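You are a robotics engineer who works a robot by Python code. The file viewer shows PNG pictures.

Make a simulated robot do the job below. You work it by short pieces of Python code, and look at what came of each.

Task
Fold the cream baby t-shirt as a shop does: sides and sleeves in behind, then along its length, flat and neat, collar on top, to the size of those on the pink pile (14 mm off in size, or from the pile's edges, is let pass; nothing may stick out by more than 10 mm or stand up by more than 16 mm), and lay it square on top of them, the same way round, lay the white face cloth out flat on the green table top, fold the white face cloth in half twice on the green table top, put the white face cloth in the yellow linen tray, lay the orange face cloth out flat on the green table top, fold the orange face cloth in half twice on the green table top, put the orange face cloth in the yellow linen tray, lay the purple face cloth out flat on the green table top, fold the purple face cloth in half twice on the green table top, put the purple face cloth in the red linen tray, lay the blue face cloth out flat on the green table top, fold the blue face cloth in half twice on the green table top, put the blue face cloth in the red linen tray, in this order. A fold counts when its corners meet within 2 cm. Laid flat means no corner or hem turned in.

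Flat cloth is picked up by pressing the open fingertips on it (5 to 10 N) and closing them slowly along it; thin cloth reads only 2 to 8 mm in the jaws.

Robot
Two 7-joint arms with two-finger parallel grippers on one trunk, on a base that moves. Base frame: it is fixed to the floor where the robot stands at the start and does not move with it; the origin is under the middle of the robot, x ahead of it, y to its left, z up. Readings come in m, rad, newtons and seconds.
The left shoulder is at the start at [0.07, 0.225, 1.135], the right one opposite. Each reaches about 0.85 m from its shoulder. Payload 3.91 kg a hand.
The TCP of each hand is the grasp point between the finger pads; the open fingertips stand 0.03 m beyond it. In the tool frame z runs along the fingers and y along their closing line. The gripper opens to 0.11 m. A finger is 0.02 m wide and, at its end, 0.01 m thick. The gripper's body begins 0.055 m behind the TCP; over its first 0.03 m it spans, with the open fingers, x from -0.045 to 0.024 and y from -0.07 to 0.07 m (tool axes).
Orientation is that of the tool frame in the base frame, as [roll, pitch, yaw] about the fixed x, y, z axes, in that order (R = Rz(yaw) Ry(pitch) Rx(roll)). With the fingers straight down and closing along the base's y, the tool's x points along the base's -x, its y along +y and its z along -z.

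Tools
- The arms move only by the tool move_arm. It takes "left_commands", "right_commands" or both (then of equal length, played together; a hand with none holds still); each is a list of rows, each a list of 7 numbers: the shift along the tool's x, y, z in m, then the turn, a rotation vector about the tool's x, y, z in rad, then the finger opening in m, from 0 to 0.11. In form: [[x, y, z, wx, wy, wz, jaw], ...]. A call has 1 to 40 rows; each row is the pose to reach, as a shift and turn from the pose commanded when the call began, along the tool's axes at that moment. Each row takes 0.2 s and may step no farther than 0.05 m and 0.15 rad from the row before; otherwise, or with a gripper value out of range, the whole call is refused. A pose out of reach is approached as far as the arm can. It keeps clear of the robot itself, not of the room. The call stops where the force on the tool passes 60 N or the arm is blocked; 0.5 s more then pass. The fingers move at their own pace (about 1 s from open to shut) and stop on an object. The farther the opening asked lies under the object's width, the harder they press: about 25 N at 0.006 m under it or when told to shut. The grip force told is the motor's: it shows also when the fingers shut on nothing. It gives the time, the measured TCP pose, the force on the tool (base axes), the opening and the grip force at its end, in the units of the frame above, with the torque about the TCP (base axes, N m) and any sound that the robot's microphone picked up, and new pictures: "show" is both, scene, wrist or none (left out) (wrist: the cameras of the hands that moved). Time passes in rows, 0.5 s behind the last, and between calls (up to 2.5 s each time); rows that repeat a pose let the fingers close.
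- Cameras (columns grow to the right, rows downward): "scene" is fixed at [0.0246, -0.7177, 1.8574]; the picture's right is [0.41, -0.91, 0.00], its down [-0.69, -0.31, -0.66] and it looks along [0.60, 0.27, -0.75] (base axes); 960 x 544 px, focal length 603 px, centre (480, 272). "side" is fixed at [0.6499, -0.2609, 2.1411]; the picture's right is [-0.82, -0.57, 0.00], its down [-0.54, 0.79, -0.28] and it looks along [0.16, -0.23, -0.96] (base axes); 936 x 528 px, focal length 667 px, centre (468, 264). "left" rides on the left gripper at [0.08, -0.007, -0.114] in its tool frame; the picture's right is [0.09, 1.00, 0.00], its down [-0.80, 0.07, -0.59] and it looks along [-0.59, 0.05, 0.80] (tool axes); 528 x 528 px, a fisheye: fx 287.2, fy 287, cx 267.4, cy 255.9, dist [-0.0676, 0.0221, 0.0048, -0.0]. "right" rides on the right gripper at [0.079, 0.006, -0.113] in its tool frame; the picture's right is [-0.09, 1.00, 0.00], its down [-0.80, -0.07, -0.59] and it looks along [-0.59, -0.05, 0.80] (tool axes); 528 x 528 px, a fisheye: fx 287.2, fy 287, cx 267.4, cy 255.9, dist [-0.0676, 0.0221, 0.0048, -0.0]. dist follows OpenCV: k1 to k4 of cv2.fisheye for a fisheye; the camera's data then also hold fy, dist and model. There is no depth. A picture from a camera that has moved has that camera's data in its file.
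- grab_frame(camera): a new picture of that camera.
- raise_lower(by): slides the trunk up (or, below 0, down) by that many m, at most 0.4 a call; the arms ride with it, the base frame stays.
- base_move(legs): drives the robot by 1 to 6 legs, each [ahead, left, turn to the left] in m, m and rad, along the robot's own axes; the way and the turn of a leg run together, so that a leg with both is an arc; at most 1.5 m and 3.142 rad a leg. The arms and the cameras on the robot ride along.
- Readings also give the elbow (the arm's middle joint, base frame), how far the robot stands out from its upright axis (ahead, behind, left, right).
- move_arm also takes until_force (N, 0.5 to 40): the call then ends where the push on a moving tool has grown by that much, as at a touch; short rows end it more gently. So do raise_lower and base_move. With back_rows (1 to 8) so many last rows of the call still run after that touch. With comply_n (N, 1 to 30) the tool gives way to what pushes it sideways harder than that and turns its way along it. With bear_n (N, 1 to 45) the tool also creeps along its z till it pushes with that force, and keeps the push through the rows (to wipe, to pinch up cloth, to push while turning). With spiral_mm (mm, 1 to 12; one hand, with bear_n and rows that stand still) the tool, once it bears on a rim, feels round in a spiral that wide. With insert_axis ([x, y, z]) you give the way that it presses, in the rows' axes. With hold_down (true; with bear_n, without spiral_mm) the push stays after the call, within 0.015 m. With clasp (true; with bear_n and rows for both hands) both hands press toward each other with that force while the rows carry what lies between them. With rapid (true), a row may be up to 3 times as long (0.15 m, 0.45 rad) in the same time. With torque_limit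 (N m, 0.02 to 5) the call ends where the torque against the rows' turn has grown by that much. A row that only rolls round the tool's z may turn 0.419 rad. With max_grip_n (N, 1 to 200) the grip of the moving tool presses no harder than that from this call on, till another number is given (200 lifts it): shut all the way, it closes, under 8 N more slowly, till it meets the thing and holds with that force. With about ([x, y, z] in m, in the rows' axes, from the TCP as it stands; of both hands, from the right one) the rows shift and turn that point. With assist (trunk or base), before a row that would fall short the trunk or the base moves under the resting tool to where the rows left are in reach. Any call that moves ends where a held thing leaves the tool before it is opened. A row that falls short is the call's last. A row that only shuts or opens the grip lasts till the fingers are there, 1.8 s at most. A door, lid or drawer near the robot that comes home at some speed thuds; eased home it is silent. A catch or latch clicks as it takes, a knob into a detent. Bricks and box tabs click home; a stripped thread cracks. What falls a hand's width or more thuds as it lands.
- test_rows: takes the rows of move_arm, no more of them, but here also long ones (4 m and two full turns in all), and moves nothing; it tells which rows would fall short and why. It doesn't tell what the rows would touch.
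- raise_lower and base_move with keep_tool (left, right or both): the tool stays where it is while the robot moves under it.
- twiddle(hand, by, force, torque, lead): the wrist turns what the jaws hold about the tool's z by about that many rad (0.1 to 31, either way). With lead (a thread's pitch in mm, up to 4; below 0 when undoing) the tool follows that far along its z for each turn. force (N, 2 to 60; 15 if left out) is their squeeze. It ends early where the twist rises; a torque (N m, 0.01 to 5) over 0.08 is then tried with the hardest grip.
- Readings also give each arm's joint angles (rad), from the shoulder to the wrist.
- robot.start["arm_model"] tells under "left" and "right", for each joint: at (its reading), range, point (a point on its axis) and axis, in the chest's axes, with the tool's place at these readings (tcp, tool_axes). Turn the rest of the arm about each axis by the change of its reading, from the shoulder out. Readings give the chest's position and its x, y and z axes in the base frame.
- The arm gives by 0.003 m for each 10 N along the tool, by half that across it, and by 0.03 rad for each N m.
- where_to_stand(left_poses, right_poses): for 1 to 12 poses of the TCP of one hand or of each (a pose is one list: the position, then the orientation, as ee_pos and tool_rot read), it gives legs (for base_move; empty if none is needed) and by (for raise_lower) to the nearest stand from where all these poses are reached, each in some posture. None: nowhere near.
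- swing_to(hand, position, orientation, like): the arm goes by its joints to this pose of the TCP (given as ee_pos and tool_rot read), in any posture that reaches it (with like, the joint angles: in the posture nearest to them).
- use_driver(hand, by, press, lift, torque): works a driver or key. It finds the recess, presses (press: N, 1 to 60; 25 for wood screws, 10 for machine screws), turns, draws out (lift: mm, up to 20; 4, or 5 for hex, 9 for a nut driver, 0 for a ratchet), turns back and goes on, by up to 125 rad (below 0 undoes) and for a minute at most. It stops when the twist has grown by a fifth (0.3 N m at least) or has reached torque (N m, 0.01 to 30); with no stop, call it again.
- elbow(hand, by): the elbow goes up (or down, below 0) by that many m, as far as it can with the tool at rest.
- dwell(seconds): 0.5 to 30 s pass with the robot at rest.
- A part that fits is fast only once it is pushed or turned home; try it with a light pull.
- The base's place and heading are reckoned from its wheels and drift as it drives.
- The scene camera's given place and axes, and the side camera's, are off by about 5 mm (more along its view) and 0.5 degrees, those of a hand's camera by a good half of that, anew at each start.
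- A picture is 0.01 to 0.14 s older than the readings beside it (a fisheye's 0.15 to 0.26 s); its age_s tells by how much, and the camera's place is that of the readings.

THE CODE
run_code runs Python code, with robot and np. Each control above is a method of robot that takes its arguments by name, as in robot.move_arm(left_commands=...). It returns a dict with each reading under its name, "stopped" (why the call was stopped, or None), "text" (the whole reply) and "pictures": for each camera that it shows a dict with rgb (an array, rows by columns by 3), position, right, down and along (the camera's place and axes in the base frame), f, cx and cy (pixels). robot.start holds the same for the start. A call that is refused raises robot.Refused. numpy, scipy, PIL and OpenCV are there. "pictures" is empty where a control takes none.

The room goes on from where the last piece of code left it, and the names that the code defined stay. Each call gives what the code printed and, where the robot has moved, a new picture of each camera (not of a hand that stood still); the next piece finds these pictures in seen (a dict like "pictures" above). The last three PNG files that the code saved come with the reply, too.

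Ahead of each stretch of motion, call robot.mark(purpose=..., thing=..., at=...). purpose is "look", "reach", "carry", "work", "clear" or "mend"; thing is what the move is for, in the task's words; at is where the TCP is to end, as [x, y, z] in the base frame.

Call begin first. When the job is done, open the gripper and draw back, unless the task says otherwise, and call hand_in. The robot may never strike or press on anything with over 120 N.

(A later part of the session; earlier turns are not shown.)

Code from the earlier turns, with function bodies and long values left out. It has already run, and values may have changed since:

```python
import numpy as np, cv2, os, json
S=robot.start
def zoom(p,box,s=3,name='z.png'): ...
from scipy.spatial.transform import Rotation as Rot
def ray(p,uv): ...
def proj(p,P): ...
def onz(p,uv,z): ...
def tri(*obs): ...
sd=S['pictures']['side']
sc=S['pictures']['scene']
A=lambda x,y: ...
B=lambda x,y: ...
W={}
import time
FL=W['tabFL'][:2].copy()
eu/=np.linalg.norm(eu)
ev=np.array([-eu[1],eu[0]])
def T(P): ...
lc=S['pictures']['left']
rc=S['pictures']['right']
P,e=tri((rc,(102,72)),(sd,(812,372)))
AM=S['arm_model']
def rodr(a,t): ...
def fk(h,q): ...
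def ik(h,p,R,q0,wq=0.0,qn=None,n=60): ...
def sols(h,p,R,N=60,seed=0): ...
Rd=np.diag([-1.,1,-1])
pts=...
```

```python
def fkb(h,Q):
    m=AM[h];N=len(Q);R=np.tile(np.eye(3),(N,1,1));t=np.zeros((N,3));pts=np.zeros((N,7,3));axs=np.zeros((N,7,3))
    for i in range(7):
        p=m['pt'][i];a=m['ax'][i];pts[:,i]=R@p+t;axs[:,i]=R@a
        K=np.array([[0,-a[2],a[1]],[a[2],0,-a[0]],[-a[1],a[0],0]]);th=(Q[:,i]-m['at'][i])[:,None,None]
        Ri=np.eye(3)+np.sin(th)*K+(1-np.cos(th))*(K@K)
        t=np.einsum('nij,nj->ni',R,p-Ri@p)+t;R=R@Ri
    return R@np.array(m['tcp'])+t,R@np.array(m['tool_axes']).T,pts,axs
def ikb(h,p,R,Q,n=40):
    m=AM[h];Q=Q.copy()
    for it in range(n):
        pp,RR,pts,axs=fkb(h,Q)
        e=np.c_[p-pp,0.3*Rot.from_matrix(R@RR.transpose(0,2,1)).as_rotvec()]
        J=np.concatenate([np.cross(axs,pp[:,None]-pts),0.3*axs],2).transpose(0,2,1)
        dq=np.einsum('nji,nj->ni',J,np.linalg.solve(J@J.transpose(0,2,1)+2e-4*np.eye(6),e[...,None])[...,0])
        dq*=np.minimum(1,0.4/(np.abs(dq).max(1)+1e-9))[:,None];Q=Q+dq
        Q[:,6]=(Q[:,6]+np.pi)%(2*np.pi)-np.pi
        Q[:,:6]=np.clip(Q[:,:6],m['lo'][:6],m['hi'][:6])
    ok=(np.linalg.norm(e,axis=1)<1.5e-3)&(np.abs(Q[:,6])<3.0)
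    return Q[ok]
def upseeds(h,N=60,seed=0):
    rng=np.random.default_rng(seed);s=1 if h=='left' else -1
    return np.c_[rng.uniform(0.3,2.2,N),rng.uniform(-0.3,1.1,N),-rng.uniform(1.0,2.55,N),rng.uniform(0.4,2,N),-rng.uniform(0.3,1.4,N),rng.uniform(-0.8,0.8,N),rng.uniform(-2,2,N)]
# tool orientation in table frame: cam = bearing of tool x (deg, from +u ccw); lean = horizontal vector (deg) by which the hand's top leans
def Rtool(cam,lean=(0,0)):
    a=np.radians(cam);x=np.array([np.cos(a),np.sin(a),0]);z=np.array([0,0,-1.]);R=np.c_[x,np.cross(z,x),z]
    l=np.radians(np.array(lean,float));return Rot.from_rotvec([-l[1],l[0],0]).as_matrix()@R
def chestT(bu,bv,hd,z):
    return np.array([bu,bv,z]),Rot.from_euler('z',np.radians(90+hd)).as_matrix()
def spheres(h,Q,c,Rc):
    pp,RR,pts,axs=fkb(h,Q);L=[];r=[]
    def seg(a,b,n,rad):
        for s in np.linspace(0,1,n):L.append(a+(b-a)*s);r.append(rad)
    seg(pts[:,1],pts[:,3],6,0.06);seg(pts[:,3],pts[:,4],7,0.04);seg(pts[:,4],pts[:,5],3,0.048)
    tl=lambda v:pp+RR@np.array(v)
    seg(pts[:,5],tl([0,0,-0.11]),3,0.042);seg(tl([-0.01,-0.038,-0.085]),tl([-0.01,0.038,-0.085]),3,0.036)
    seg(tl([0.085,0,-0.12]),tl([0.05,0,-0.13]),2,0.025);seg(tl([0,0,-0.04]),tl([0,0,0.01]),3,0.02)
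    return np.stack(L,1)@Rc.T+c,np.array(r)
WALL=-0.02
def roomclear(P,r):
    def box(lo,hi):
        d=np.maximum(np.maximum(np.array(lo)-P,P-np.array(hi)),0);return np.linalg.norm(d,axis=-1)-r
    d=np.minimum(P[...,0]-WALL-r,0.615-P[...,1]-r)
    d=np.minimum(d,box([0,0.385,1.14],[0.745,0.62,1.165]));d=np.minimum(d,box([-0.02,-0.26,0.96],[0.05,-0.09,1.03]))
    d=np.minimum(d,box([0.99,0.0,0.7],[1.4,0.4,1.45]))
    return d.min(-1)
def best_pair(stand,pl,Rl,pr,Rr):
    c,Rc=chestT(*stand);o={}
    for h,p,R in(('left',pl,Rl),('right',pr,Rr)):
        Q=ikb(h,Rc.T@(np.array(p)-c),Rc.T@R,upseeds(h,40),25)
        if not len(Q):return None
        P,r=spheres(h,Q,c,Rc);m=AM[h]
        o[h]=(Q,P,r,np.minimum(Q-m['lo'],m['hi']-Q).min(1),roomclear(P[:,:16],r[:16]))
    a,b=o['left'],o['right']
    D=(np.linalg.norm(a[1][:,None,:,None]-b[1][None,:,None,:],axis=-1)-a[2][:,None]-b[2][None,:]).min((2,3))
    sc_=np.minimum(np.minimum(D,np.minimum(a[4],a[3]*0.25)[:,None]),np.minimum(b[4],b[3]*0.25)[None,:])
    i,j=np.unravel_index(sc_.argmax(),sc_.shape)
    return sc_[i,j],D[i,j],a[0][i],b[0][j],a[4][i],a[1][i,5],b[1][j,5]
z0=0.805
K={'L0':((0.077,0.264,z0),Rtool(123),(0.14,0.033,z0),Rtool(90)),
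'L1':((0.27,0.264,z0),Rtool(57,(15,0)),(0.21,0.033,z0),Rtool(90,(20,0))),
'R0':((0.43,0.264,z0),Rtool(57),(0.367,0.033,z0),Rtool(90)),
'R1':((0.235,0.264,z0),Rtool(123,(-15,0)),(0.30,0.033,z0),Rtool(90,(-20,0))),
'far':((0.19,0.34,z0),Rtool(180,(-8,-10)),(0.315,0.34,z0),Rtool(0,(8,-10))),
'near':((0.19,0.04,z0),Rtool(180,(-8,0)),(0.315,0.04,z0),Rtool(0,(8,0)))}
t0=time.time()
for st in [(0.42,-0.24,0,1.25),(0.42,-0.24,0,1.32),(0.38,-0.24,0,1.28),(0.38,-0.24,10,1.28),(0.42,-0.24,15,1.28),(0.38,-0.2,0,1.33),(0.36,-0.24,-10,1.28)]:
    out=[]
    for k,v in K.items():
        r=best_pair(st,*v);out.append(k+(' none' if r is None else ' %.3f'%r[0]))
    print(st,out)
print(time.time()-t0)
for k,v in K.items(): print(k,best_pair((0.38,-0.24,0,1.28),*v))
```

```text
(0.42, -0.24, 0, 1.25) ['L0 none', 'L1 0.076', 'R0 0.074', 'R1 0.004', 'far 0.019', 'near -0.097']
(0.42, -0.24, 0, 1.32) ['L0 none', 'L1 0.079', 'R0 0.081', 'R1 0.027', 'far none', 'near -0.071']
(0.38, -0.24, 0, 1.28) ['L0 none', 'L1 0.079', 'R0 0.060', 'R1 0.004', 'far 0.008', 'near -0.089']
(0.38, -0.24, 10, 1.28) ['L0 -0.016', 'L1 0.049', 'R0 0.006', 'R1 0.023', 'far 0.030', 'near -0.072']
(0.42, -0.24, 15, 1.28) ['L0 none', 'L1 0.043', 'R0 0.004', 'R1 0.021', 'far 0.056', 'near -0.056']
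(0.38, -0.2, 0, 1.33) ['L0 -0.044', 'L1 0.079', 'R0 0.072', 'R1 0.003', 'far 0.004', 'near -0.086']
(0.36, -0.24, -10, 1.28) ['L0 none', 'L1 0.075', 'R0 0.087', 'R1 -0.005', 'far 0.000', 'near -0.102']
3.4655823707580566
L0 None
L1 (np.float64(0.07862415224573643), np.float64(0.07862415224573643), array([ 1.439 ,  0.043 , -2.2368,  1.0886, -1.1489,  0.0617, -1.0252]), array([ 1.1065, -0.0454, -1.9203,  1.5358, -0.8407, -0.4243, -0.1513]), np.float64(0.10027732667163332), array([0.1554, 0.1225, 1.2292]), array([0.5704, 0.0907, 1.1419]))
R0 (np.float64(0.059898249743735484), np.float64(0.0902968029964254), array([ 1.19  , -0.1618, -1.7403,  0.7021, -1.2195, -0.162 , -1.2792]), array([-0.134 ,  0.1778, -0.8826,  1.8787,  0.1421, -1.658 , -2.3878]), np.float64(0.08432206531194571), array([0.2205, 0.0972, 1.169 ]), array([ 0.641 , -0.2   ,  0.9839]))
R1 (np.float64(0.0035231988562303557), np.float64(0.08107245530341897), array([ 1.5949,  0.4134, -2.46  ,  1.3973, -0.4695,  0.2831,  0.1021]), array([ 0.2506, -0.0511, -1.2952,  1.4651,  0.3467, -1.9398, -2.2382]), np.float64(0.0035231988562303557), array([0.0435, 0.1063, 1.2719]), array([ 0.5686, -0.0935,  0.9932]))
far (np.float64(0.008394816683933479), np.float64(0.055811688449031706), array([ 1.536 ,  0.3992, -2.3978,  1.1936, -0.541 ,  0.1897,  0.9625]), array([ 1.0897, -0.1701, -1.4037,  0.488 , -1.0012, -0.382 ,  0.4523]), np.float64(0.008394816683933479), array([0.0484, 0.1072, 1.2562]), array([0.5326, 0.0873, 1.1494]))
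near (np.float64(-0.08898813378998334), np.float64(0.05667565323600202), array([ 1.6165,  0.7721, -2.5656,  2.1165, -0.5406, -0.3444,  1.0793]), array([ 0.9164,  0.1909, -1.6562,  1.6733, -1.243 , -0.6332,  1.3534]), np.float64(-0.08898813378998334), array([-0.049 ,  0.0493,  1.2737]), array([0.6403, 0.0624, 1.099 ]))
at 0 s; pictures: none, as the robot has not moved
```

```python
def upseeds(h,N=60,seed=0):
    rng=np.random.default_rng(seed)
    return np.c_[rng.uniform(-0.5,1.2,N),rng.uniform(-0.3,0.9,N),rng.uniform(-1.8,0.8,N),rng.uniform(0.4,2,N),rng.uniform(-1.2,1.0,N),rng.uniform(-1.8,0.,N),rng.uniform(-2,2,N)]
def ikb(h,p,R,Q,n=40,free7=True):
    m=AM[h];Q=Q.copy()
    for it in range(n):
        pp,RR,pts,axs=fkb(h,Q)
        e=np.c_[p-pp,0.3*Rot.from_matrix(R@RR.transpose(0,2,1)).as_rotvec()]
        J=np.concatenate([np.cross(axs,pp[:,None]-pts),0.3*axs],2).transpose(0,2,1)
        dq=np.einsum('nji,nj->ni',J,np.linalg.solve(J@J.transpose(0,2,1)+2e-4*np.eye(6),e[...,None])[...,0])
        dq*=np.minimum(1,0.4/(np.abs(dq).max(1)+1e-9))[:,None];Q=Q+dq
        Q[:,6]=(Q[:,6]+np.pi)%(2*np.pi)-np.pi
        Q[:,:6]=np.clip(Q[:,:6],m['lo'][:6],m['hi'][:6])
    ok=(np.linalg.norm(e,axis=1)<1.5e-3)&(np.abs(Q[:,6])<3.0)
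    return Q[ok]
# left hand near, right hand far
K2={'L0':((0.14,0.033,z0),Rtool(270),(0.077,0.264,z0),Rtool(123)),
'L1':((0.21,0.033,z0),Rtool(270,(15,0)),(0.27,0.264,z0),Rtool(57,(15,0))),
'R0':((0.367,0.033,z0),Rtool(270),(0.43,0.264,z0),Rtool(57)),
'R1':((0.30,0.033,z0),Rtool(270,(-15,0)),(0.235,0.264,z0),Rtool(123,(-15,0))),
'far':K['far'],'near':K['near'],
'pile':((0.53,0.05,0.85),Rtool(270,(0,-10)),(0.53,0.17,0.85),Rtool(90,(0,10)))}
t0=time.time()
for st in [(0.42,-0.2,0,1.33),(0.42,-0.2,20,1.3),(0.42,-0.2,35,1.3),(0.42,-0.2,35,1.36),(0.42,-0.2,50,1.33),(0.38,-0.24,35,1.3),(0.38,-0.24,50,1.33),(0.46,-0.22,50,1.3),(0.46,-0.22,65,1.33),(0.4,-0.26,65,1.33),(0.6,-0.26,50,1.36),(0.7,-0.28,50,1.36)]:
    out=[]
    for k,v in K2.items():
        r=best_pair(st,*v);out.append(k+(' none' if r is None else ' %.3f'%r[0]))
    print(st,out)
print(time.time()-t0)
for k,v in K2.items(): print(k,best_pair((0.42,-0.2,35,1.33),*v))
zoom(rc,(300,0,528,120),4,'a.png');zoom(sc,(0,300,400,544),2.5,'b.png')
for z in (0.2,0.3): print([onz(rc,uv,z)[:2] for uv in [(392,3),(410,6),(440,2),(451,11),(420,78)]])
```

```text
(0.42, -0.2, 0, 1.33) ['L0 none', 'L1 0.015', 'R0 0.046', 'R1 none', 'far 0.042', 'near 0.044', 'pile 0.058']
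(0.42, -0.2, 20, 1.3) ['L0 none', 'L1 0.039', 'R0 0.082', 'R1 0.045', 'far 0.056', 'near 0.057', 'pile 0.058']
(0.42, -0.2, 35, 1.3) ['L0 0.045', 'L1 0.057', 'R0 0.079', 'R1 0.064', 'far none', 'near 0.057', 'pile 0.048']
(0.42, -0.2, 35, 1.36) ['L0 none', 'L1 0.062', 'R0 0.102', 'R1 0.104', 'far none', 'near 0.057', 'pile 0.047']
(0.42, -0.2, 50, 1.33) ['L0 0.049', 'L1 0.076', 'R0 0.073', 'R1 0.065', 'far none', 'near 0.057', 'pile 0.028']
(0.38, -0.24, 35, 1.3) ['L0 0.049', 'L1 0.032', 'R0 0.073', 'R1 0.063', 'far none', 'near 0.057', 'pile none']
(0.38, -0.24, 50, 1.33) ['L0 0.049', 'L1 0.060', 'R0 0.047', 'R1 0.056', 'far none', 'near 0.057', 'pile none']
(0.46, -0.22, 50, 1.3) ['L0 0.049', 'L1 0.084', 'R0 0.072', 'R1 0.053', 'far none', 'near 0.057', 'pile 0.038']
(0.46, -0.22, 65, 1.33) ['L0 0.049', 'L1 0.084', 'R0 0.054', 'R1 0.049', 'far none', 'near 0.051', 'pile 0.020']
(0.4, -0.26, 65, 1.33) ['L0 0.033', 'L1 0.039', 'R0 0.006', 'R1 0.006', 'far none', 'near 0.014', 'pile none']
(0.6, -0.26, 50, 1.36) ['L0 none', 'L1 0.122', 'R0 0.089', 'R1 none', 'far none', 'near 0.057', 'pile 0.058']
(0.7, -0.28, 50, 1.36) ['L0 none', 'L1 none', 'R0 0.092', 'R1 none', 'far none', 'near none', 'pile 0.058']
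5.148483991622925
L0 (np.float64(0.029976127037677658), np.float64(0.11360789109253025), array([-0.1988,  0.0911, -0.4348,  1.7361,  0.0582, -1.5216, -0.2253]), array([ 0.8414, -0.2815, -0.3959,  0.2958, -0.3   , -1.1515, -2.3635]), np.float64(0.06986079625086043), array([ 0.2039, -0.3199,  1.0326]), array([0.3606, 0.1153, 1.1547]))
L1 (np.float64(0.0208414460762274), np.float64(0.1260508223073103), array([ 0.1983,  0.1826, -1.342 ,  1.5349,  1.3766, -1.6106, -0.6726]), array([ 0.0347, -0.0326,  0.0631,  1.4607, -0.7418, -1.287 , -1.2842]), np.float64(0.0208414460762274), array([ 0.1304, -0.2436,  1.0383]), array([0.5399, 0.003 , 1.032 ]))
R0 (np.float64(0.10197320957852174), np.float64(0.1020011453701685), array([-0.0454,  0.0137, -1.2284,  1.5573,  0.7514, -1.5184, -0.1334]), array([-0.1468,  0.0065,  0.3049,  1.6649, -0.9076, -1.5058, -1.3494]), np.float64(0.10213668361786044), array([ 0.2117, -0.2723,  1.0298]), array([ 0.5851, -0.0329,  1.0314]))
R1 (np.float64(0.08151484096830475), np.float64(0.11689784722145538), array([-0.1801, -0.0668, -0.4267,  1.5965, -1.14  , -1.4368,  0.9381]), array([ 0.5003, -0.0135, -0.3168,  0.896 , -1.0261, -1.5982, -1.8072]), np.float64(0.11207262168336463), array([ 0.2393, -0.288 ,  1.0327]), array([0.4638, 0.1085, 1.0775]))
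far None
near (np.float64(0.056854469091611244), np.float64(0.056854469091611244), array([-0.2492, -0.046 , -0.3961,  1.7197,  0.057 , -1.5421, -1.8602]), array([-0.3111,  0.3599, -0.6117,  1.922 , -0.5228, -1.29  ,  0.2541]), np.float64(0.09844989110680379), array([ 0.2454, -0.3086,  1.0352]), array([ 0.6831, -0.0213,  1.0547]))
pile (np.float64(0.048780646102436015), np.float64(0.05782458687247217), array([ 0.1382, -0.2063, -1.5621,  1.3971,  0.0433, -1.5058,  0.9148]), array([ 0.0079,  1.2614, -0.6898,  2.0126, -1.1647, -0.4066, -0.5065]), np.float64(0.12950078372689344), array([ 0.239 , -0.1958,  1.0435]), array([0.7858, 0.1572, 1.2283]))
[array([-0.0599, -0.0397]), array([-0.062,  0.037]), array([-0.1144,  0.1795]), array([-0.0869,  0.2324]), array([0.2459, 0.0683])]
[array([-0.0287, -0.0857]), array([-0.0306, -0.0163]), array([-0.078 ,  0.1127]), array([-0.0531,  0.1606]), array([0.2482, 0.0121])]
at 0 s; pictures: a.png, b.png
```

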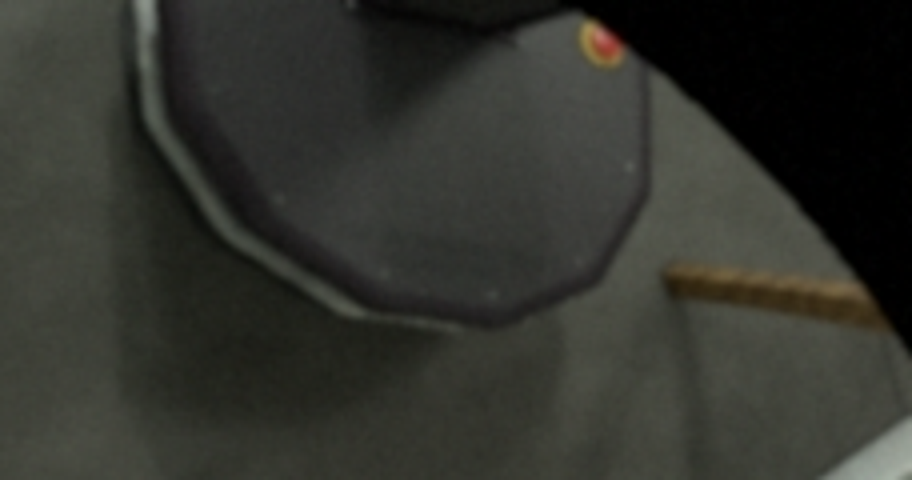

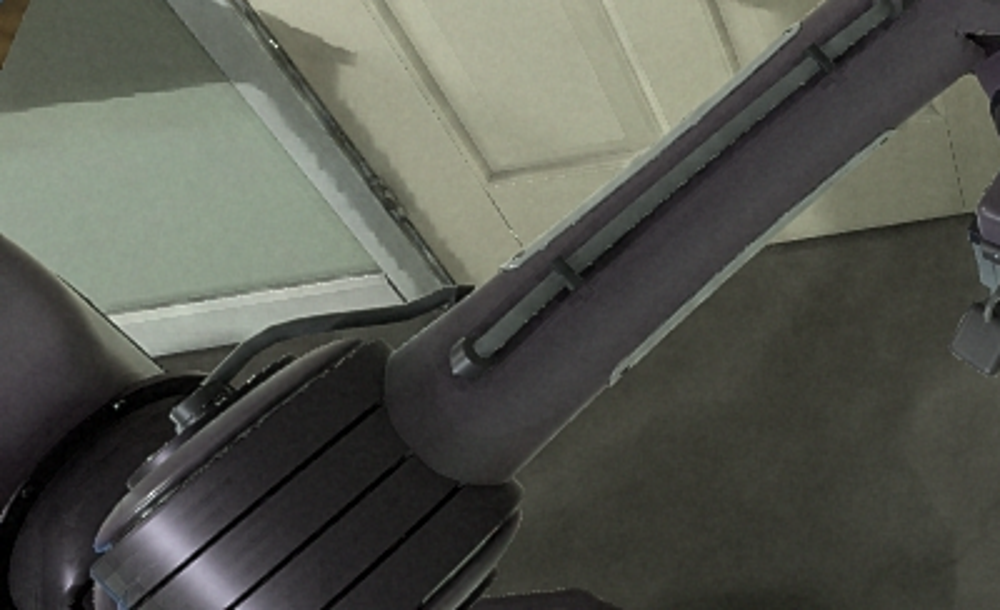

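```python
def RzM(a): return Rot.from_euler('z',a).as_matrix()
# table frame -> base frame
TB={'R':RzM(np.arctan2(eu[1],eu[0])),'t':np.r_[FL,0.]}
def t2b(p): return TB['R']@np.asarray(p,float)+TB['t']
def b2t(p): return (np.asarray(p,float)-TB['t'])@TB['R']
standA=(0.42,-0.2,42,1.31)
cA,RA=chestT(*standA)
hov={'left':(np.array([0.367,0.03,0.95]),Rtool(270,(0,-10))),'right':(np.array([0.43,0.22,0.95]),Rtool(57,(3,-10)))}
c0=b2t(S['chest position'])+[0,0,0.176];R0=TB['R'].T@RzM(-0.002)
goal={}
for h in hov:
    p,R=hov[h];Q=ikb(h,RA.T@(p-cA),RA.T@R,upseeds(h,200))
    Q=Q[np.argsort(Q[:,2])]
    print(h,RA.T@(p-cA))
    for q in Q[::max(1,len(Q)//12)]:
        P,r=spheres(h,q[None],cA,RA)
        q0=np.array(S[h+'_joint angles']);path=q0+(q-q0)*np.linspace(0,1,30)[:,None]
        PP,r=spheres(h,path,c0,R0);tc=fkb(h,path)[0]
        a,b=tc[0],tc[-1];dev=np.linalg.norm(np.cross(tc-a,b-a),axis=1).max()/np.linalg.norm(b-a)
        print('  ',np.round(q,2),'elbow',np.round(P[0,5],2),'swing clear %.2f dev %.2f minz %.2f'%(roomclear(PP,r).min(),dev,PP[...,2].min()))
```

```text
left [ 0.2064 -0.1145 -0.36  ]
   [ 0.59  0.   -1.8   1.94  1.29 -2.01 -0.1 ] elbow [ 0.11 -0.17  1.06] swing clear 0.27 dev 0.26 minz 0.94
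   [ 0.54  0.02 -1.76  1.96  1.19 -1.98 -0.06] elbow [ 0.11 -0.18  1.05] swing clear 0.27 dev 0.25 minz 0.94
   [ 0.38  0.08 -1.61  2.    0.84 -1.9   0.1 ] elbow [ 0.13 -0.22  1.03] swing clear 0.27 dev 0.23 minz 0.94
   [ 0.28  0.1  -1.52  2.02  0.61 -1.87  0.22] elbow [ 0.14 -0.25  1.02] swing clear 0.28 dev 0.22 minz 0.94
   [ 0.23  0.1  -1.45  2.03  0.46 -1.85  0.3 ] elbow [ 0.15 -0.26  1.02] swing clear 0.28 dev 0.21 minz 0.94
   [ 0.17  0.1  -1.39  2.04  0.29 -1.84  0.39] elbow [ 0.16 -0.27  1.01] swing clear 0.28 dev 0.20 minz 0.94
   [ 0.09  0.09 -1.3   2.04  0.09 -1.84  0.5 ] elbow [ 0.18 -0.28  1.01] swing clear 0.28 dev 0.19 minz 0.94
   [ 0.04  0.08 -1.24  2.04 -0.08 -1.84  0.58] elbow [ 0.19 -0.29  1.01] swing clear 0.28 dev 0.18 minz 0.94
   [-0.01  0.05 -1.18  2.04 -0.23 -1.84  0.67] elbow [ 0.2  -0.3   1.01] swing clear 0.28 dev 0.17 minz 0.94
   [-0.09  0.   -1.08  2.03 -0.49 -1.86  0.81] elbow [ 0.23 -0.3   1.01] swing clear 0.29 dev 0.16 minz 0.94
   [-0.16 -0.06 -0.99  2.01 -0.75 -1.88  0.94] elbow [ 0.26 -0.31  1.01] swing clear 0.29 dev 0.15 minz 0.94
   [-0.28 -0.19 -0.86  1.97 -1.11 -1.96  1.12] elbow [ 0.31 -0.3   1.03] swing clear 0.29 dev 0.15 minz 0.94
   [-0.34 -0.27 -0.8   1.94 -1.28 -2.01  1.19] elbow [ 0.33 -0.3   1.04] swing clear 0.29 dev 0.15 minz 0.94
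right [ 0.3054 -0.2885 -0.36  ]
   [ 1.4   1.39 -1.85  2.37 -1.23 -0.51  0.65] elbow [0.71 0.25 1.29] swing clear 0.04 dev 0.17 minz 0.94
   [ 0.54  1.37 -0.93  2.36 -1.38 -0.56  0.61] elbow [0.72 0.23 1.25] swing clear 0.07 dev 0.14 minz 0.94
   [ 0.29  1.31 -0.65  2.35 -1.45 -0.59  0.6 ] elbow [0.73 0.22 1.23] swing clear 0.09 dev 0.13 minz 0.94
   [-0.32  0.75 -0.42  2.35  1.47 -1.89 -2.55] elbow [0.72 0.09 1.09] swing clear 0.11 dev 0.25 minz 0.94
   [-0.33  0.73 -0.41  2.35  1.44 -1.88 -2.54] elbow [0.72 0.09 1.09] swing clear 0.11 dev 0.25 minz 0.94
   [-0.45  0.52 -0.22  2.38  1.12 -1.81 -2.46] elbow [0.71 0.03 1.07] swing clear 0.11 dev 0.23 minz 0.94
   [-0.53  0.26 -0.03  2.41  0.65 -1.74 -2.29] elbow [ 0.68 -0.05  1.05] swing clear 0.11 dev 0.21 minz 0.94
   [-0.54  0.06  0.1   2.42  0.27 -1.72 -2.14] elbow [ 0.65 -0.09  1.04] swing clear 0.11 dev 0.19 minz 0.94
   [-0.51 -0.15  0.26  2.42 -0.16 -1.72 -1.97] elbow [ 0.6  -0.12  1.04] swing clear 0.11 dev 0.18 minz 0.94
   [-0.47 -0.24  0.34  2.42 -0.37 -1.73 -1.89] elbow [ 0.57 -0.13  1.04] swing clear 0.11 dev 0.17 minz 0.94
   [-0.44 -0.3   0.39  2.41 -0.49 -1.73 -1.84] elbow [ 0.55 -0.13  1.04] swing clear 0.11 dev 0.17 minz 0.94
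   [-0.38 -0.39  0.48  2.4  -0.7  -1.75 -1.76] elbow [ 0.52 -0.14  1.04] swing clear 0.11 dev 0.17 minz 0.94
   [-0.37 -0.4   0.49  2.4  -0.73 -1.75 -1.75] elbow [ 0.52 -0.14  1.04] swing clear 0.11 dev 0.17 minz 0.94
at 0 s; pictures: none, as the robot has not moved
```

```python
from scipy.spatial.transform import Slerp
def trackb(h,poses,Q,c,Rc):
    m=AM[h];out=[];err=np.zeros(len(Q))
    for p,R in poses:
        p=Rc.T@(np.array(p)-c);R=Rc.T@R
        for it in range(5):
            pp,RR,pts,axs=fkb(h,Q)
            e=np.c_[p-pp,0.3*Rot.from_matrix(R@RR.transpose(0,2,1)).as_rotvec()]
            J=np.concatenate([np.cross(axs,pp[:,None]-pts),0.3*axs],2).transpose(0,2,1)
            mar=np.minimum(Q-m['lo'],m['hi']-Q);w=np.clip(mar/0.35,0.03,1)
            Jw=J*w[:,None,:]
            dq=w*np.einsum('nji,nj->ni',Jw,np.linalg.solve(Jw@Jw.transpose(0,2,1)+1e-4*np.eye(6),e[...,None])[...,0])
            dq*=np.minimum(1,0.3/(np.abs(dq).max(1)+1e-9))[:,None];Q=np.clip(Q+dq,m['lo'],m['hi'])
        err=np.maximum(err,np.linalg.norm(e,axis=1));out.append(Q.copy())
    return np.stack(out,1),err
def interp(keys,n=5):
    o=[]
    for (p0,R0),(p1,R1) in zip(keys[:-1],keys[1:]):
        sl=Slerp([0,1],Rot.from_matrix([R0,R1]))
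        for s in np.arange(n)/n:o.append((np.array(p0)*(1-s)+np.array(p1)*s,sl(s).as_matrix()))
    return o+[keys[-1]]
PL=[((0.367,0.033,0.9),Rtool(270,(0,-8))),((0.367,0.033,z0),Rtool(270)),((0.335,0.033,z0+.03),Rtool(270,(-8,0))),((0.31,0.033,z0),Rtool(270,(-15,0))),((0.22,0.033,0.9),Rtool(270,(0,-8))),((0.14,0.033,z0),Rtool(270)),((0.17,0.033,z0+.03),Rtool(270,(8,0))),((0.20,0.033,z0),Rtool(270,(15,0)))]
PR=[((0.43,0.24,0.9),Rtool(57,(0,-8))),((0.43,0.264,z0),Rtool(57)),((0.335,0.264,z0+.08),Rtool(90,(-8,0))),((0.24,0.264,z0),Rtool(123,(-15,0))),((0.16,0.25,0.9),Rtool(123,(5,-8))),((0.08,0.264,z0),Rtool(123,(3,-5))),((0.17,0.264,z0+.08),Rtool(90,(8,0))),((0.265,0.264,z0),Rtool(57,(15,0)))]
PL=interp(PL,4);PR=interp(PR,4)
def evalstand(st,paths,verbose=False):
    c,Rc=chestT(*st);res={}
    for h,path in paths.items():
        Q=ikb(h,Rc.T@(path[0][0]-c),Rc.T@path[0][1],upseeds(h,30),25)
        if not len(Q):return None
        QQ,err=trackb(h,path,Q,c,Rc);m=AM[h]
        mar=np.minimum(QQ-m['lo'],m['hi']-QQ).min((1,2))
        P,r=spheres(h,QQ.reshape(-1,7),c,Rc);P=P.reshape(len(Q),len(path),-1,3)
        cl=roomclear(P[:,:,:16],r[:16]).min(1)
        s=np.minimum(mar*.25,cl)-10*np.maximum(err-0.002,0);i=s.argmax();res[h]=(s[i],np.median(s),QQ[i],P[i],r)
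    a,b=res['left'],res['right']
    D=(np.linalg.norm(a[3][:,:,None]-b[3][:,None],axis=-1)-a[4][:,None]-b[4][None]).min()
    if verbose:
        for k in range(0,len(a[2]),4):print(np.round(a[2][k],2),np.round(a[3][k,5],2),np.round(b[2][k],2),np.round(b[3][k,5],2))
    return np.round([a[0],a[1],b[0],b[1],D],3)
t0=time.time();R_=[]
for u in (0.36,0.41):
  for v in (-0.16,-0.21,-0.26):
    for hd in (30,42,55):
      for z in (1.30,1.35,1.40):
        r=evalstand((u,v,hd,z),{'left':PL,'right':PR})
        if r is not None:R_.append((min(r[0],r[2],r[4]),(u,v,hd,z),r))
R_.sort(key=lambda x:-x[0])
for x in R_[:14]:print(x)
print(time.time()-t0)
evalstand(R_[0][1],{'left':PL,'right':PR},True)
```

```text
(np.float64(0.062), (0.41, -0.16, 42, 1.4), array([0.067, 0.04 , 0.062, 0.004, 0.104]))
(np.float64(0.06), (0.41, -0.16, 55, 1.4), array([0.067, 0.038, 0.06 , 0.009, 0.097]))
(np.float64(0.058), (0.41, -0.21, 42, 1.4), array([ 0.058,  0.03 ,  0.062, -0.072,  0.092]))
(np.float64(0.053), (0.36, -0.16, 55, 1.4), array([0.053, 0.028, 0.062, 0.016, 0.062]))
(np.float64(0.052), (0.36, -0.16, 42, 1.4), array([0.052, 0.022, 0.062, 0.006, 0.083]))
(np.float64(0.052), (0.41, -0.21, 55, 1.4), array([0.052, 0.031, 0.062, 0.016, 0.089]))
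(np.float64(0.046), (0.41, -0.21, 42, 1.35), array([0.046, 0.026, 0.049, 0.004, 0.073]))
(np.float64(0.045), (0.36, -0.21, 42, 1.4), array([0.045, 0.017, 0.062, 0.008, 0.073]))
(np.float64(0.045), (0.41, -0.26, 42, 1.35), array([0.045, 0.026, 0.052, 0.003, 0.062]))
(np.float64(0.044), (0.41, -0.21, 55, 1.35), array([ 0.051,  0.035,  0.044, -0.41 ,  0.104]))
(np.float64(0.037), (0.36, -0.21, 55, 1.35), array([ 0.037,  0.021,  0.045, -0.542,  0.104]))
(np.float64(0.037), (0.36, -0.21, 55, 1.4), array([0.037, 0.014, 0.046, 0.016, 0.104]))
(np.float64(0.033), (0.36, -0.21, 30, 1.4), array([ 0.039,  0.019,  0.033, -0.808,  0.07 ]))
(np.float64(0.03), (0.36, -0.16, 30, 1.4), array([0.03 , 0.007, 0.061, 0.004, 0.104]))
13.256771087646484
[-0.01  0.15 -1.48  1.74  0.79 -1.45 -0.04] [ 0.18 -0.28  1.1 ] [-0.57  0.17  0.2   2.04 -0.76 -1.33 -1.14] [ 0.67 -0.03  1.14]
[-0.16 -0.02 -1.2   1.37  0.58 -1.28 -0.1 ] [ 0.24 -0.28  1.1 ] [-0.37  0.21  0.17  1.61 -0.74 -1.19 -1.22] [0.64 0.02 1.12]
[-0.29  0.01 -0.94  1.57  0.42 -1.35 -0.23] [ 0.26 -0.31  1.11] [-0.09 -0.01  0.16  1.64 -1.11 -1.69 -1.46] [0.54 0.03 1.1 ]
[-0.38 -0.12 -0.61  1.5   0.2  -1.29 -0.37] [ 0.3  -0.3   1.12] [ 0.37  0.14 -0.45  0.94 -0.99 -1.38 -1.67] [0.47 0.15 1.13]
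[-0.26  0.24 -0.86  1.91  0.42 -1.41 -0.28] [ 0.2  -0.35  1.11] [ 0.28  0.18 -0.48  1.4  -0.99 -1.34 -1.54] [0.5  0.14 1.12]
[-0.21  0.05 -0.52  1.53  0.24 -1.32 -0.44] [ 0.22 -0.3   1.1 ] [ 0.66 -0.05 -0.76  0.55 -0.58 -0.94 -1.81] [0.38 0.16 1.17]
[-0.1   0.23 -0.9   1.63  0.48 -1.4  -0.28] [ 0.17 -0.31  1.1 ] [ 0.21  0.09 -0.22  1.34 -0.97 -1.31 -1.23] [0.49 0.12 1.11]
[ 0.03  0.22 -1.2   1.47  0.63 -1.35 -0.14] [ 0.15 -0.28  1.1 ] [-0.09  0.2  -0.11  1.42 -0.67 -0.98 -1.06] [0.58 0.07 1.11]
at 0 s; pictures: none, as the robot has not moved
```

```python
standA=(0.41,-0.18,44,1.40);cA,RA=chestT(*standA)
hov={'left':(np.array([0.367,0.03,0.94]),Rtool(270,(0,-8))),'right':(np.array([0.43,0.23,0.94]),Rtool(57,(3,-8)))}
seed={'left':[-0.1,0.12,-1.3,1.85,0.45,-1.5,0.1],'right':[-0.55,0.17,0.15,2.1,-0.55,-1.45,-1.3]}
c0=b2t(S['chest position'])+[0,0,0.265]
for h in hov:
    p,R=hov[h];q,e=ik(h,RA.T@(p-cA),RA.T@R,seed[h]);goal[h]=q
    q0=np.array(S[h+'_joint angles']);path=q0+(q-q0)*np.linspace(0,1,30)[:,None]
    PP,r=spheres(h,path,c0,R0);tc=fkb(h,path)[0]
    a,b=tc[0],tc[-1];dev=np.linalg.norm(np.cross(tc-a,b-a),axis=1).max()/np.linalg.norm(b-a)
    print(h,np.round(q,2),e,'swing clear %.2f dev %.2f minz %.2f'%(roomclear(PP,r).min(),dev,PP[...,2].min()))
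robot.mark(purpose='reach',thing='cream baby t-shirt',at=list(t2b(hov['right'][0])))
st=robot.raise_lower(by=0.265);print(st['text'])
cp=np.array(st['chest position']);cR=np.array(st['chest axes']).T
for h in('right','left'):
    p,R=hov[h];pb=cp+RzM(-0.002)@(RA.T@(p-cA));Rb=RzM(-0.002)@RA.T@R
    robot.mark(purpose='reach',thing='cream baby t-shirt',at=list(pb))
    try:
        st=robot.swing_to(hand=h,position=list(pb),orientation=list(Rot.from_matrix(Rb).as_euler('xyz')),like=list(goal[h]));print(st['text'])
    except robot.Refused as e: print('refused',h,e)
```

```text
left [ 0.08  0.14 -1.47  1.82  0.5  -1.59  0.21] 0.0001220267549033906 swing clear 0.28 dev 0.21 minz 0.93
right [-0.55 -0.18  0.44  2.18 -0.71 -1.43 -1.54] 4.043233659474754e-06 swing clear 0.11 dev 0.15 minz 0.93
t: 3.7
left_ee_pos: [0.5179, -0.0053, 1.408]
left_tool_rot: [3.14, 0.0, 3.14]
left_force: [-0.3, 0.2, -2.4]
left_wrist_torque: [-0.07, -0.1, 0.04]
left_opening: 0.11
left_grip_force: 0.0
left_joint angles: [2.482, -0.147, -2.251, 1.073, -1.456, 1.15, 2.517]
left_elbow: [0.26, 0.166, 1.625]
right_ee_pos: [0.3492, -0.533, 1.4065]
right_tool_rot: [3.14, -0.002, 3.14]
right_force: [1.1, -1.8, -2.2]
right_wrist_torque: [0.07, 0.25, -0.23]
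right_opening: 0.11
right_grip_force: 0.1
right_joint angles: [0.066, 2.527, -0.234, 1.56, -1.468, 0.955, 1.459]
right_elbow: [0.073, -0.402, 1.643]
trunk travel left (down, up): [-0.895, 0.045]
robot x, y, heading: [0.0019, -0.0018, -0.002]
stands out: [0.57, 0.26, 0.28, 0.6]
chest position: [0.005, -0.0033, 1.3994]
chest axes: [[1.0, 0.0, -0.0036], [0.0, 1.0, 0.0024], [0.0036, -0.0024, 1.0]]
refused right it found no way there; nothing moved
t: 9.5
left_ee_pos: [0.1859, -0.1189, 0.9398]
left_tool_rot: [-3.14, 0.141, 2.37]
left_force: [1.2, 0.0, -2.0]
left_wrist_torque: [0.2, -0.01, -0.01]
left_opening: 0.11
left_grip_force: 0.1
left_joint angles: [0.075, 0.152, -1.443, 1.84, 0.375, -1.585, 0.302]
left_elbow: [0.095, 0.251, 1.101]
right_ee_pos: [0.3488, -0.5329, 1.4076]
right_tool_rot: [3.14, -0.002, 3.14]
right_force: [0.9, -0.9, -0.6]
right_wrist_torque: [0.25, 0.15, -0.09]
right_opening: 0.11
right_grip_force: 0.0
right_joint angles: [0.056, 2.531, -0.23, 1.55, -1.468, 0.96, 1.456]
right_elbow: [0.076, -0.401, 1.643]
trunk travel left (down, up): [-0.895, 0.045]
robot x, y, heading: [0.0019, -0.0018, -0.002]
stands out: [0.4, 0.26, 0.31, 0.6]
chest position: [0.0027, -0.003, 1.3993]
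chest axes: [[1.0, 0.0, -0.0019], [0.0, 1.0, 0.0021], [0.0019, -0.0021, 1.0]]
at 9 s; pictures: scene, right, left, side
```

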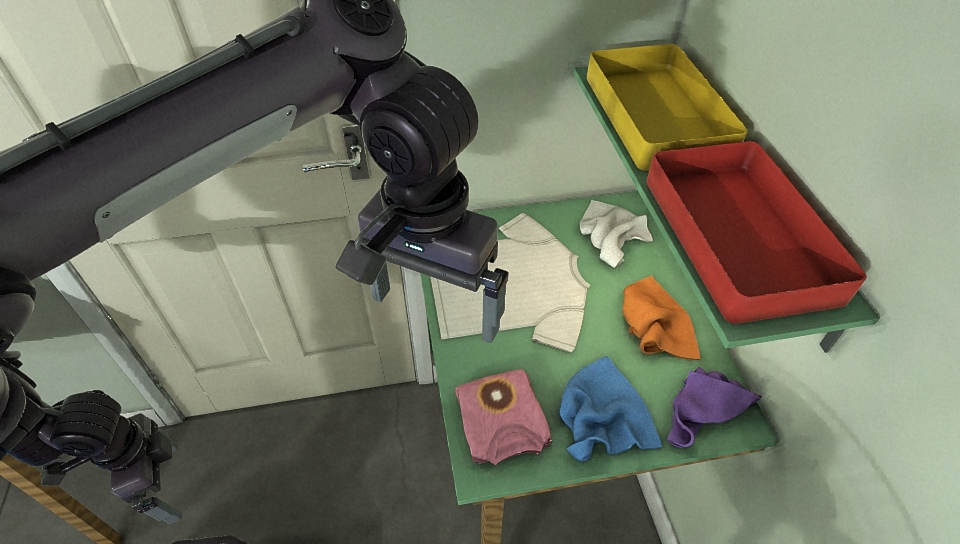

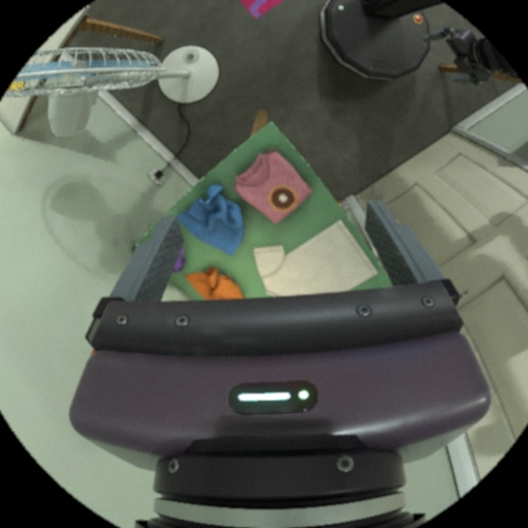

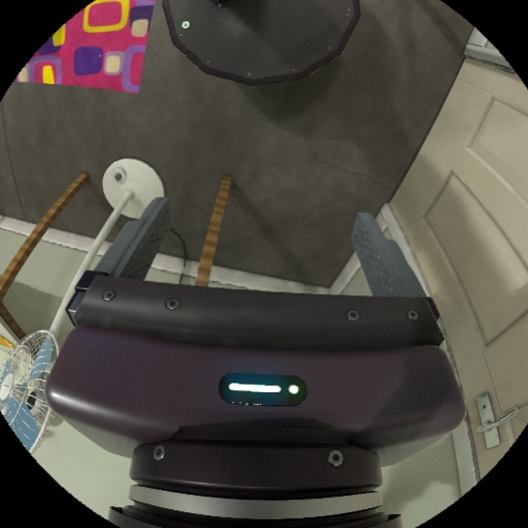

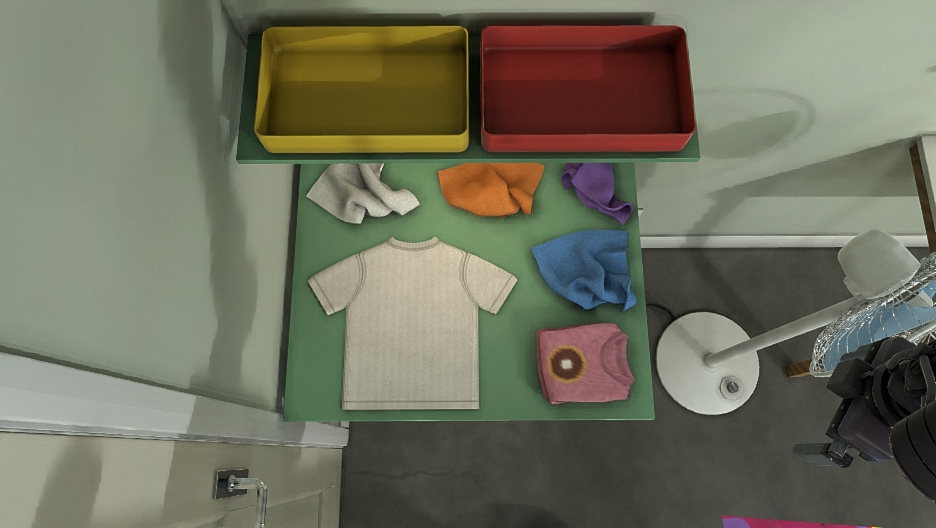

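```python
P1=dict(seen)
h='right';p,R=hov[h]
Q=ikb(h,RA.T@(p-cA),RA.T@R,upseeds(h,300));Q=Q[np.argsort(Q[:,1])]
for q in Q[::max(1,len(Q)//14)]:
    q0=np.array(st[h+'_joint angles']);path=q0+(q-q0)*np.linspace(0,1,30)[:,None]
    PP,r=spheres(h,path,c0,R0);tc=fkb(h,path)[0]
    a,b=tc[0],tc[-1];dev=np.linalg.norm(np.cross(tc-a,b-a),axis=1).max()/np.linalg.norm(b-a)
    print(np.round(q,2),'clear %.2f dev %.2f sink %.3f'%(roomclear(PP,r).min(),dev,b[2]-tc[:,2].min()),fk(h,q)[2][3])
i=np.argmin(np.abs(Q[:,1]-0.3)+(Q[:,4]<-1.0));goal[h]=Q[i];print(goal[h])
cp=np.array(st['chest position'])
pb=cp+RzM(-0.002)@(RA.T@(p-cA));Rb=RzM(-0.002)@RA.T@R
robot.mark(purpose='reach',thing='cream baby t-shirt',at=list(pb))
try:
    st=robot.swing_to(hand=h,position=list(pb),orientation=list(Rot.from_matrix(Rb).as_euler('xyz')),like=list(goal[h]));print(st['text'])
except robot.Refused as e: print('refused',h,e)
```

```text
[-0.58 -0.18  0.37  2.19 -0.44 -1.43 -1.76] clear 0.11 dev 0.17 sink 0.000 [-0.081  -0.1759 -0.2571]
[-0.56 -0.18  0.43  2.18 -0.66 -1.43 -1.58] clear 0.11 dev 0.15 sink 0.000 [-0.0745 -0.1778 -0.261 ]
[-0.54 -0.17  0.45  2.17 -0.79 -1.43 -1.47] clear 0.11 dev 0.14 sink 0.000 [-0.0697 -0.1798 -0.2639]
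[-0.61 -0.16  0.2   2.2   0.25 -1.43 -2.31] clear 0.11 dev 0.21 sink 0.000 [-0.086  -0.1788 -0.2547]
[-0.58 -0.15  0.14  2.19  0.55 -1.43 -2.55] clear 0.11 dev 0.23 sink 0.000 [-0.0798 -0.182  -0.2588]
[-0.4  -0.13  0.05  2.1   1.44 -1.42  2.93] clear 0.11 dev 0.28 sink 0.000 [-0.0307 -0.1841 -0.2811]
[-0.43 -0.12  0.54  2.11 -1.35 -1.43 -0.96] clear 0.11 dev 0.11 sink 0.000 [-0.0422 -0.1983 -0.2785]
[-0.41 -0.09  0.54  2.1  -1.47 -1.42 -0.84] clear 0.11 dev 0.10 sink 0.000 [-0.0361 -0.2057 -0.2813]
[-0.47  0.49  0.2   2.1  -1.47 -1.11 -0.24] clear 0.11 dev 0.10 sink 0.000 [-0.0355 -0.3672 -0.2422]
[-0.47  0.74  0.05  2.12 -1.33 -0.98 -0.09] clear 0.11 dev 0.11 sink 0.000 [-0.0161 -0.4264 -0.2041]
[-0.42  0.98 -0.13  2.13 -1.19 -0.87  0.04] clear 0.11 dev 0.12 sink 0.000 [ 0.0154 -0.4702 -0.1617]
[-0.29  1.16 -0.36  2.15 -1.08 -0.79  0.15] clear 0.10 dev 0.13 sink 0.000 [ 0.0492 -0.4955 -0.1239]
[-0.07  1.28 -0.64  2.15 -0.99 -0.74  0.22] clear 0.08 dev 0.14 sink 0.000 [ 0.0759 -0.5065 -0.097 ]
[ 0.27  1.35 -1.02  2.16 -0.92 -0.7   0.28] clear 0.06 dev 0.16 sink 0.000 [ 0.0988 -0.5114 -0.0756]
[ 0.52  1.37 -1.29  2.16 -0.89 -0.68  0.31] clear 0.04 dev 0.17 sink 0.000 [ 0.1106 -0.5124 -0.065 ]
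[-0.5019 -0.1269  0.0617  2.1499  1.041  -1.4297 -2.9639]
t: 16.1
left_ee_pos: [0.1859, -0.1187, 0.9397]
left_tool_rot: [-3.14, 0.141, 2.37]
left_force: [0.3, 0.8, -3.0]
left_wrist_torque: [-0.04, -0.07, 0.07]
left_opening: 0.11
left_grip_force: 0.1
left_joint angles: [0.086, 0.14, -1.47, 1.826, 0.494, -1.588, 0.213]
left_elbow: [0.098, 0.247, 1.101]
right_ee_pos: [0.2836, -0.3029, 0.9393]
right_tool_rot: [-3.021, -0.089, -1.351]
right_force: [3.4, -3.3, -0.3]
right_wrist_torque: [0.39, 0.47, -0.12]
right_opening: 0.11
right_grip_force: 0.0
right_joint angles: [-0.529, -0.133, 0.079, 2.171, 0.932, -1.428, -2.873]
right_elbow: [-0.063, -0.187, 1.132]
trunk travel left (down, up): [-0.895, 0.045]
robot x, y, heading: [0.0019, -0.0018, -0.002]
stands out: [0.35, 0.26, 0.3, 0.4]
chest position: [0.0018, -0.0012, 1.3991]
chest axes: [[1.0, 0.0, -0.0013], [0.0, 1.0, 0.0008], [0.0013, -0.0008, 1.0]]
at 16 s; pictures: scene, right, side
```

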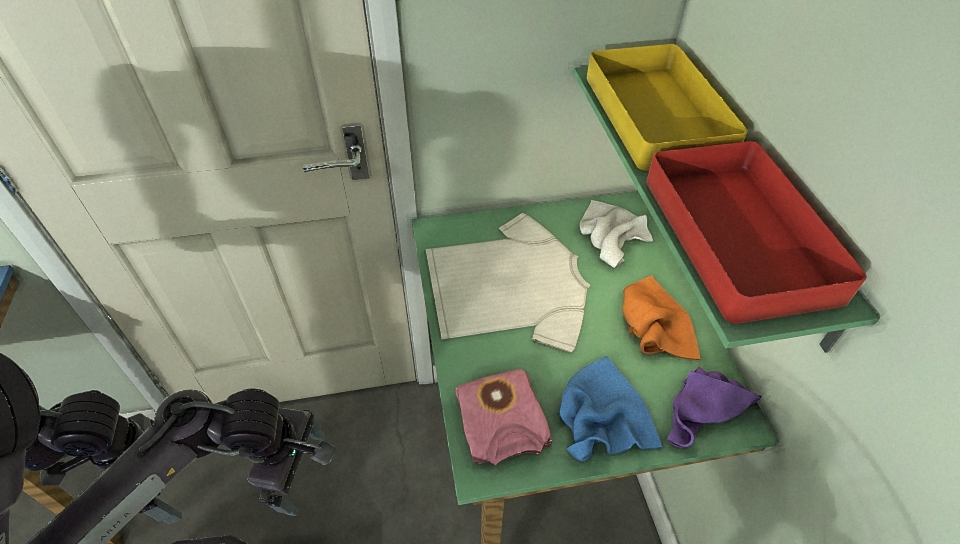

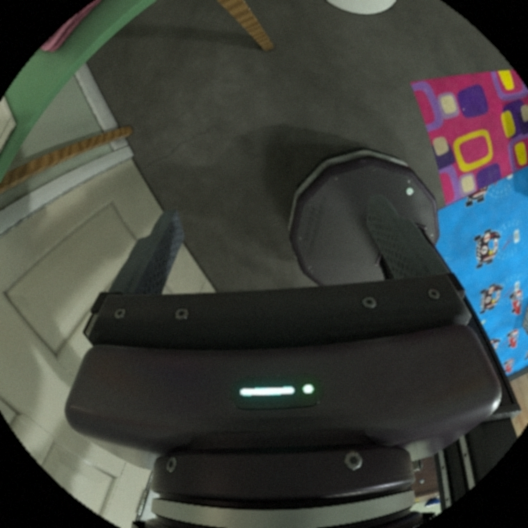

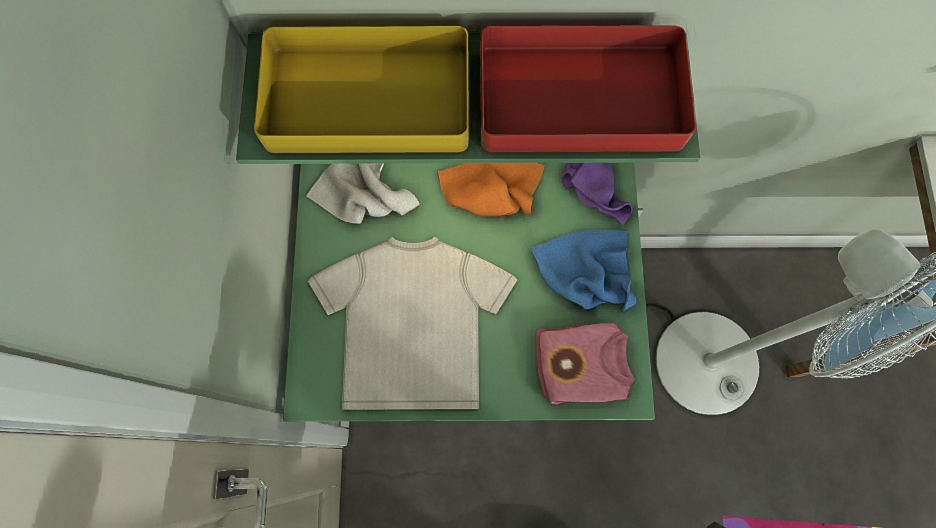

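```python
def grab(cam,n=1):
    L=[robot.grab_frame(camera=cam) for i in range(n)]
    p=dict(L[-1]['pictures'][cam]) if 'pictures' in L[-1] else dict(L[-1])
    if n>1:p['rgb']=np.mean([l['pictures'][cam]['rgb'] for l in L],0).round().astype(np.uint8)
    return p
sd0=grab('side',6);sc0=grab('scene',6)
P2=dict(seen)
def drive_leg(cur,tgt_xy,tgt_h):
    x,y,h=cur;d=RzM(-h)[:2,:2]@(np.array(tgt_xy)-[x,y]);dh=(tgt_h-h+np.pi)%(2*np.pi)-np.pi
    s=np.sinc(dh/2/np.pi);a=RzM(-dh/2)[:2,:2]@d/s
    return [float(a[0]),float(a[1]),float(dh)]
thT=np.arctan2(eu[1],eu[0])
tx=t2b([standA[0],standA[1],0])[:2];th=thT+np.radians(90+standA[2])
leg=drive_leg(st['robot x, y, heading'],tx,th);print(tx,th,leg)
robot.mark(purpose='reach',thing='cream baby t-shirt',at=list(t2b(hov['right'][0])))
st=robot.base_move(legs=[leg]);print(st['text'])
for h in('left','right'):print(b2t(st[h+'_ee_pos']))
```

```text
[ 0.552  -0.1893] -0.1990754063114304 [0.5670754156627953, -0.1315529769635816, -0.1970754063114306]
t: 20.4
left_ee_pos: [0.73, -0.342, 0.9397]
left_tool_rot: [-3.14, 0.141, 2.182]
left_force: [0.7, 2.0, -1.6]
left_wrist_torque: [-0.23, 0.01, -0.02]
left_opening: 0.11
left_grip_force: 0.1
left_joint angles: [0.086, 0.138, -1.471, 1.826, 0.494, -1.588, 0.213]
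left_elbow: [0.712, 0.034, 1.101]
right_ee_pos: [0.7913, -0.5411, 0.9393]
right_tool_rot: [-3.021, -0.089, -1.539]
right_force: [1.8, -2.3, -0.9]
right_wrist_torque: [0.28, 0.46, -0.13]
right_opening: 0.11
right_grip_force: 0.0
right_joint angles: [-0.531, -0.133, 0.079, 2.171, 0.932, -1.428, -2.873]
right_elbow: [0.473, -0.362, 1.133]
trunk travel left (down, up): [-0.894, 0.046]
robot x, y, heading: [0.5708, -0.1921, -0.188]
stands out: [0.35, 0.26, 0.3, 0.4]
chest position: [0.5716, -0.1919, 1.3991]
chest axes: [[0.9822, -0.188, -0.0013], [0.188, 0.9822, 0.0009], [0.0011, -0.0012, 1.0]]
[0.3502 0.0468 0.9397]
[0.4128 0.2455 0.9393]
at 20 s; pictures: scene, right, left, side
```

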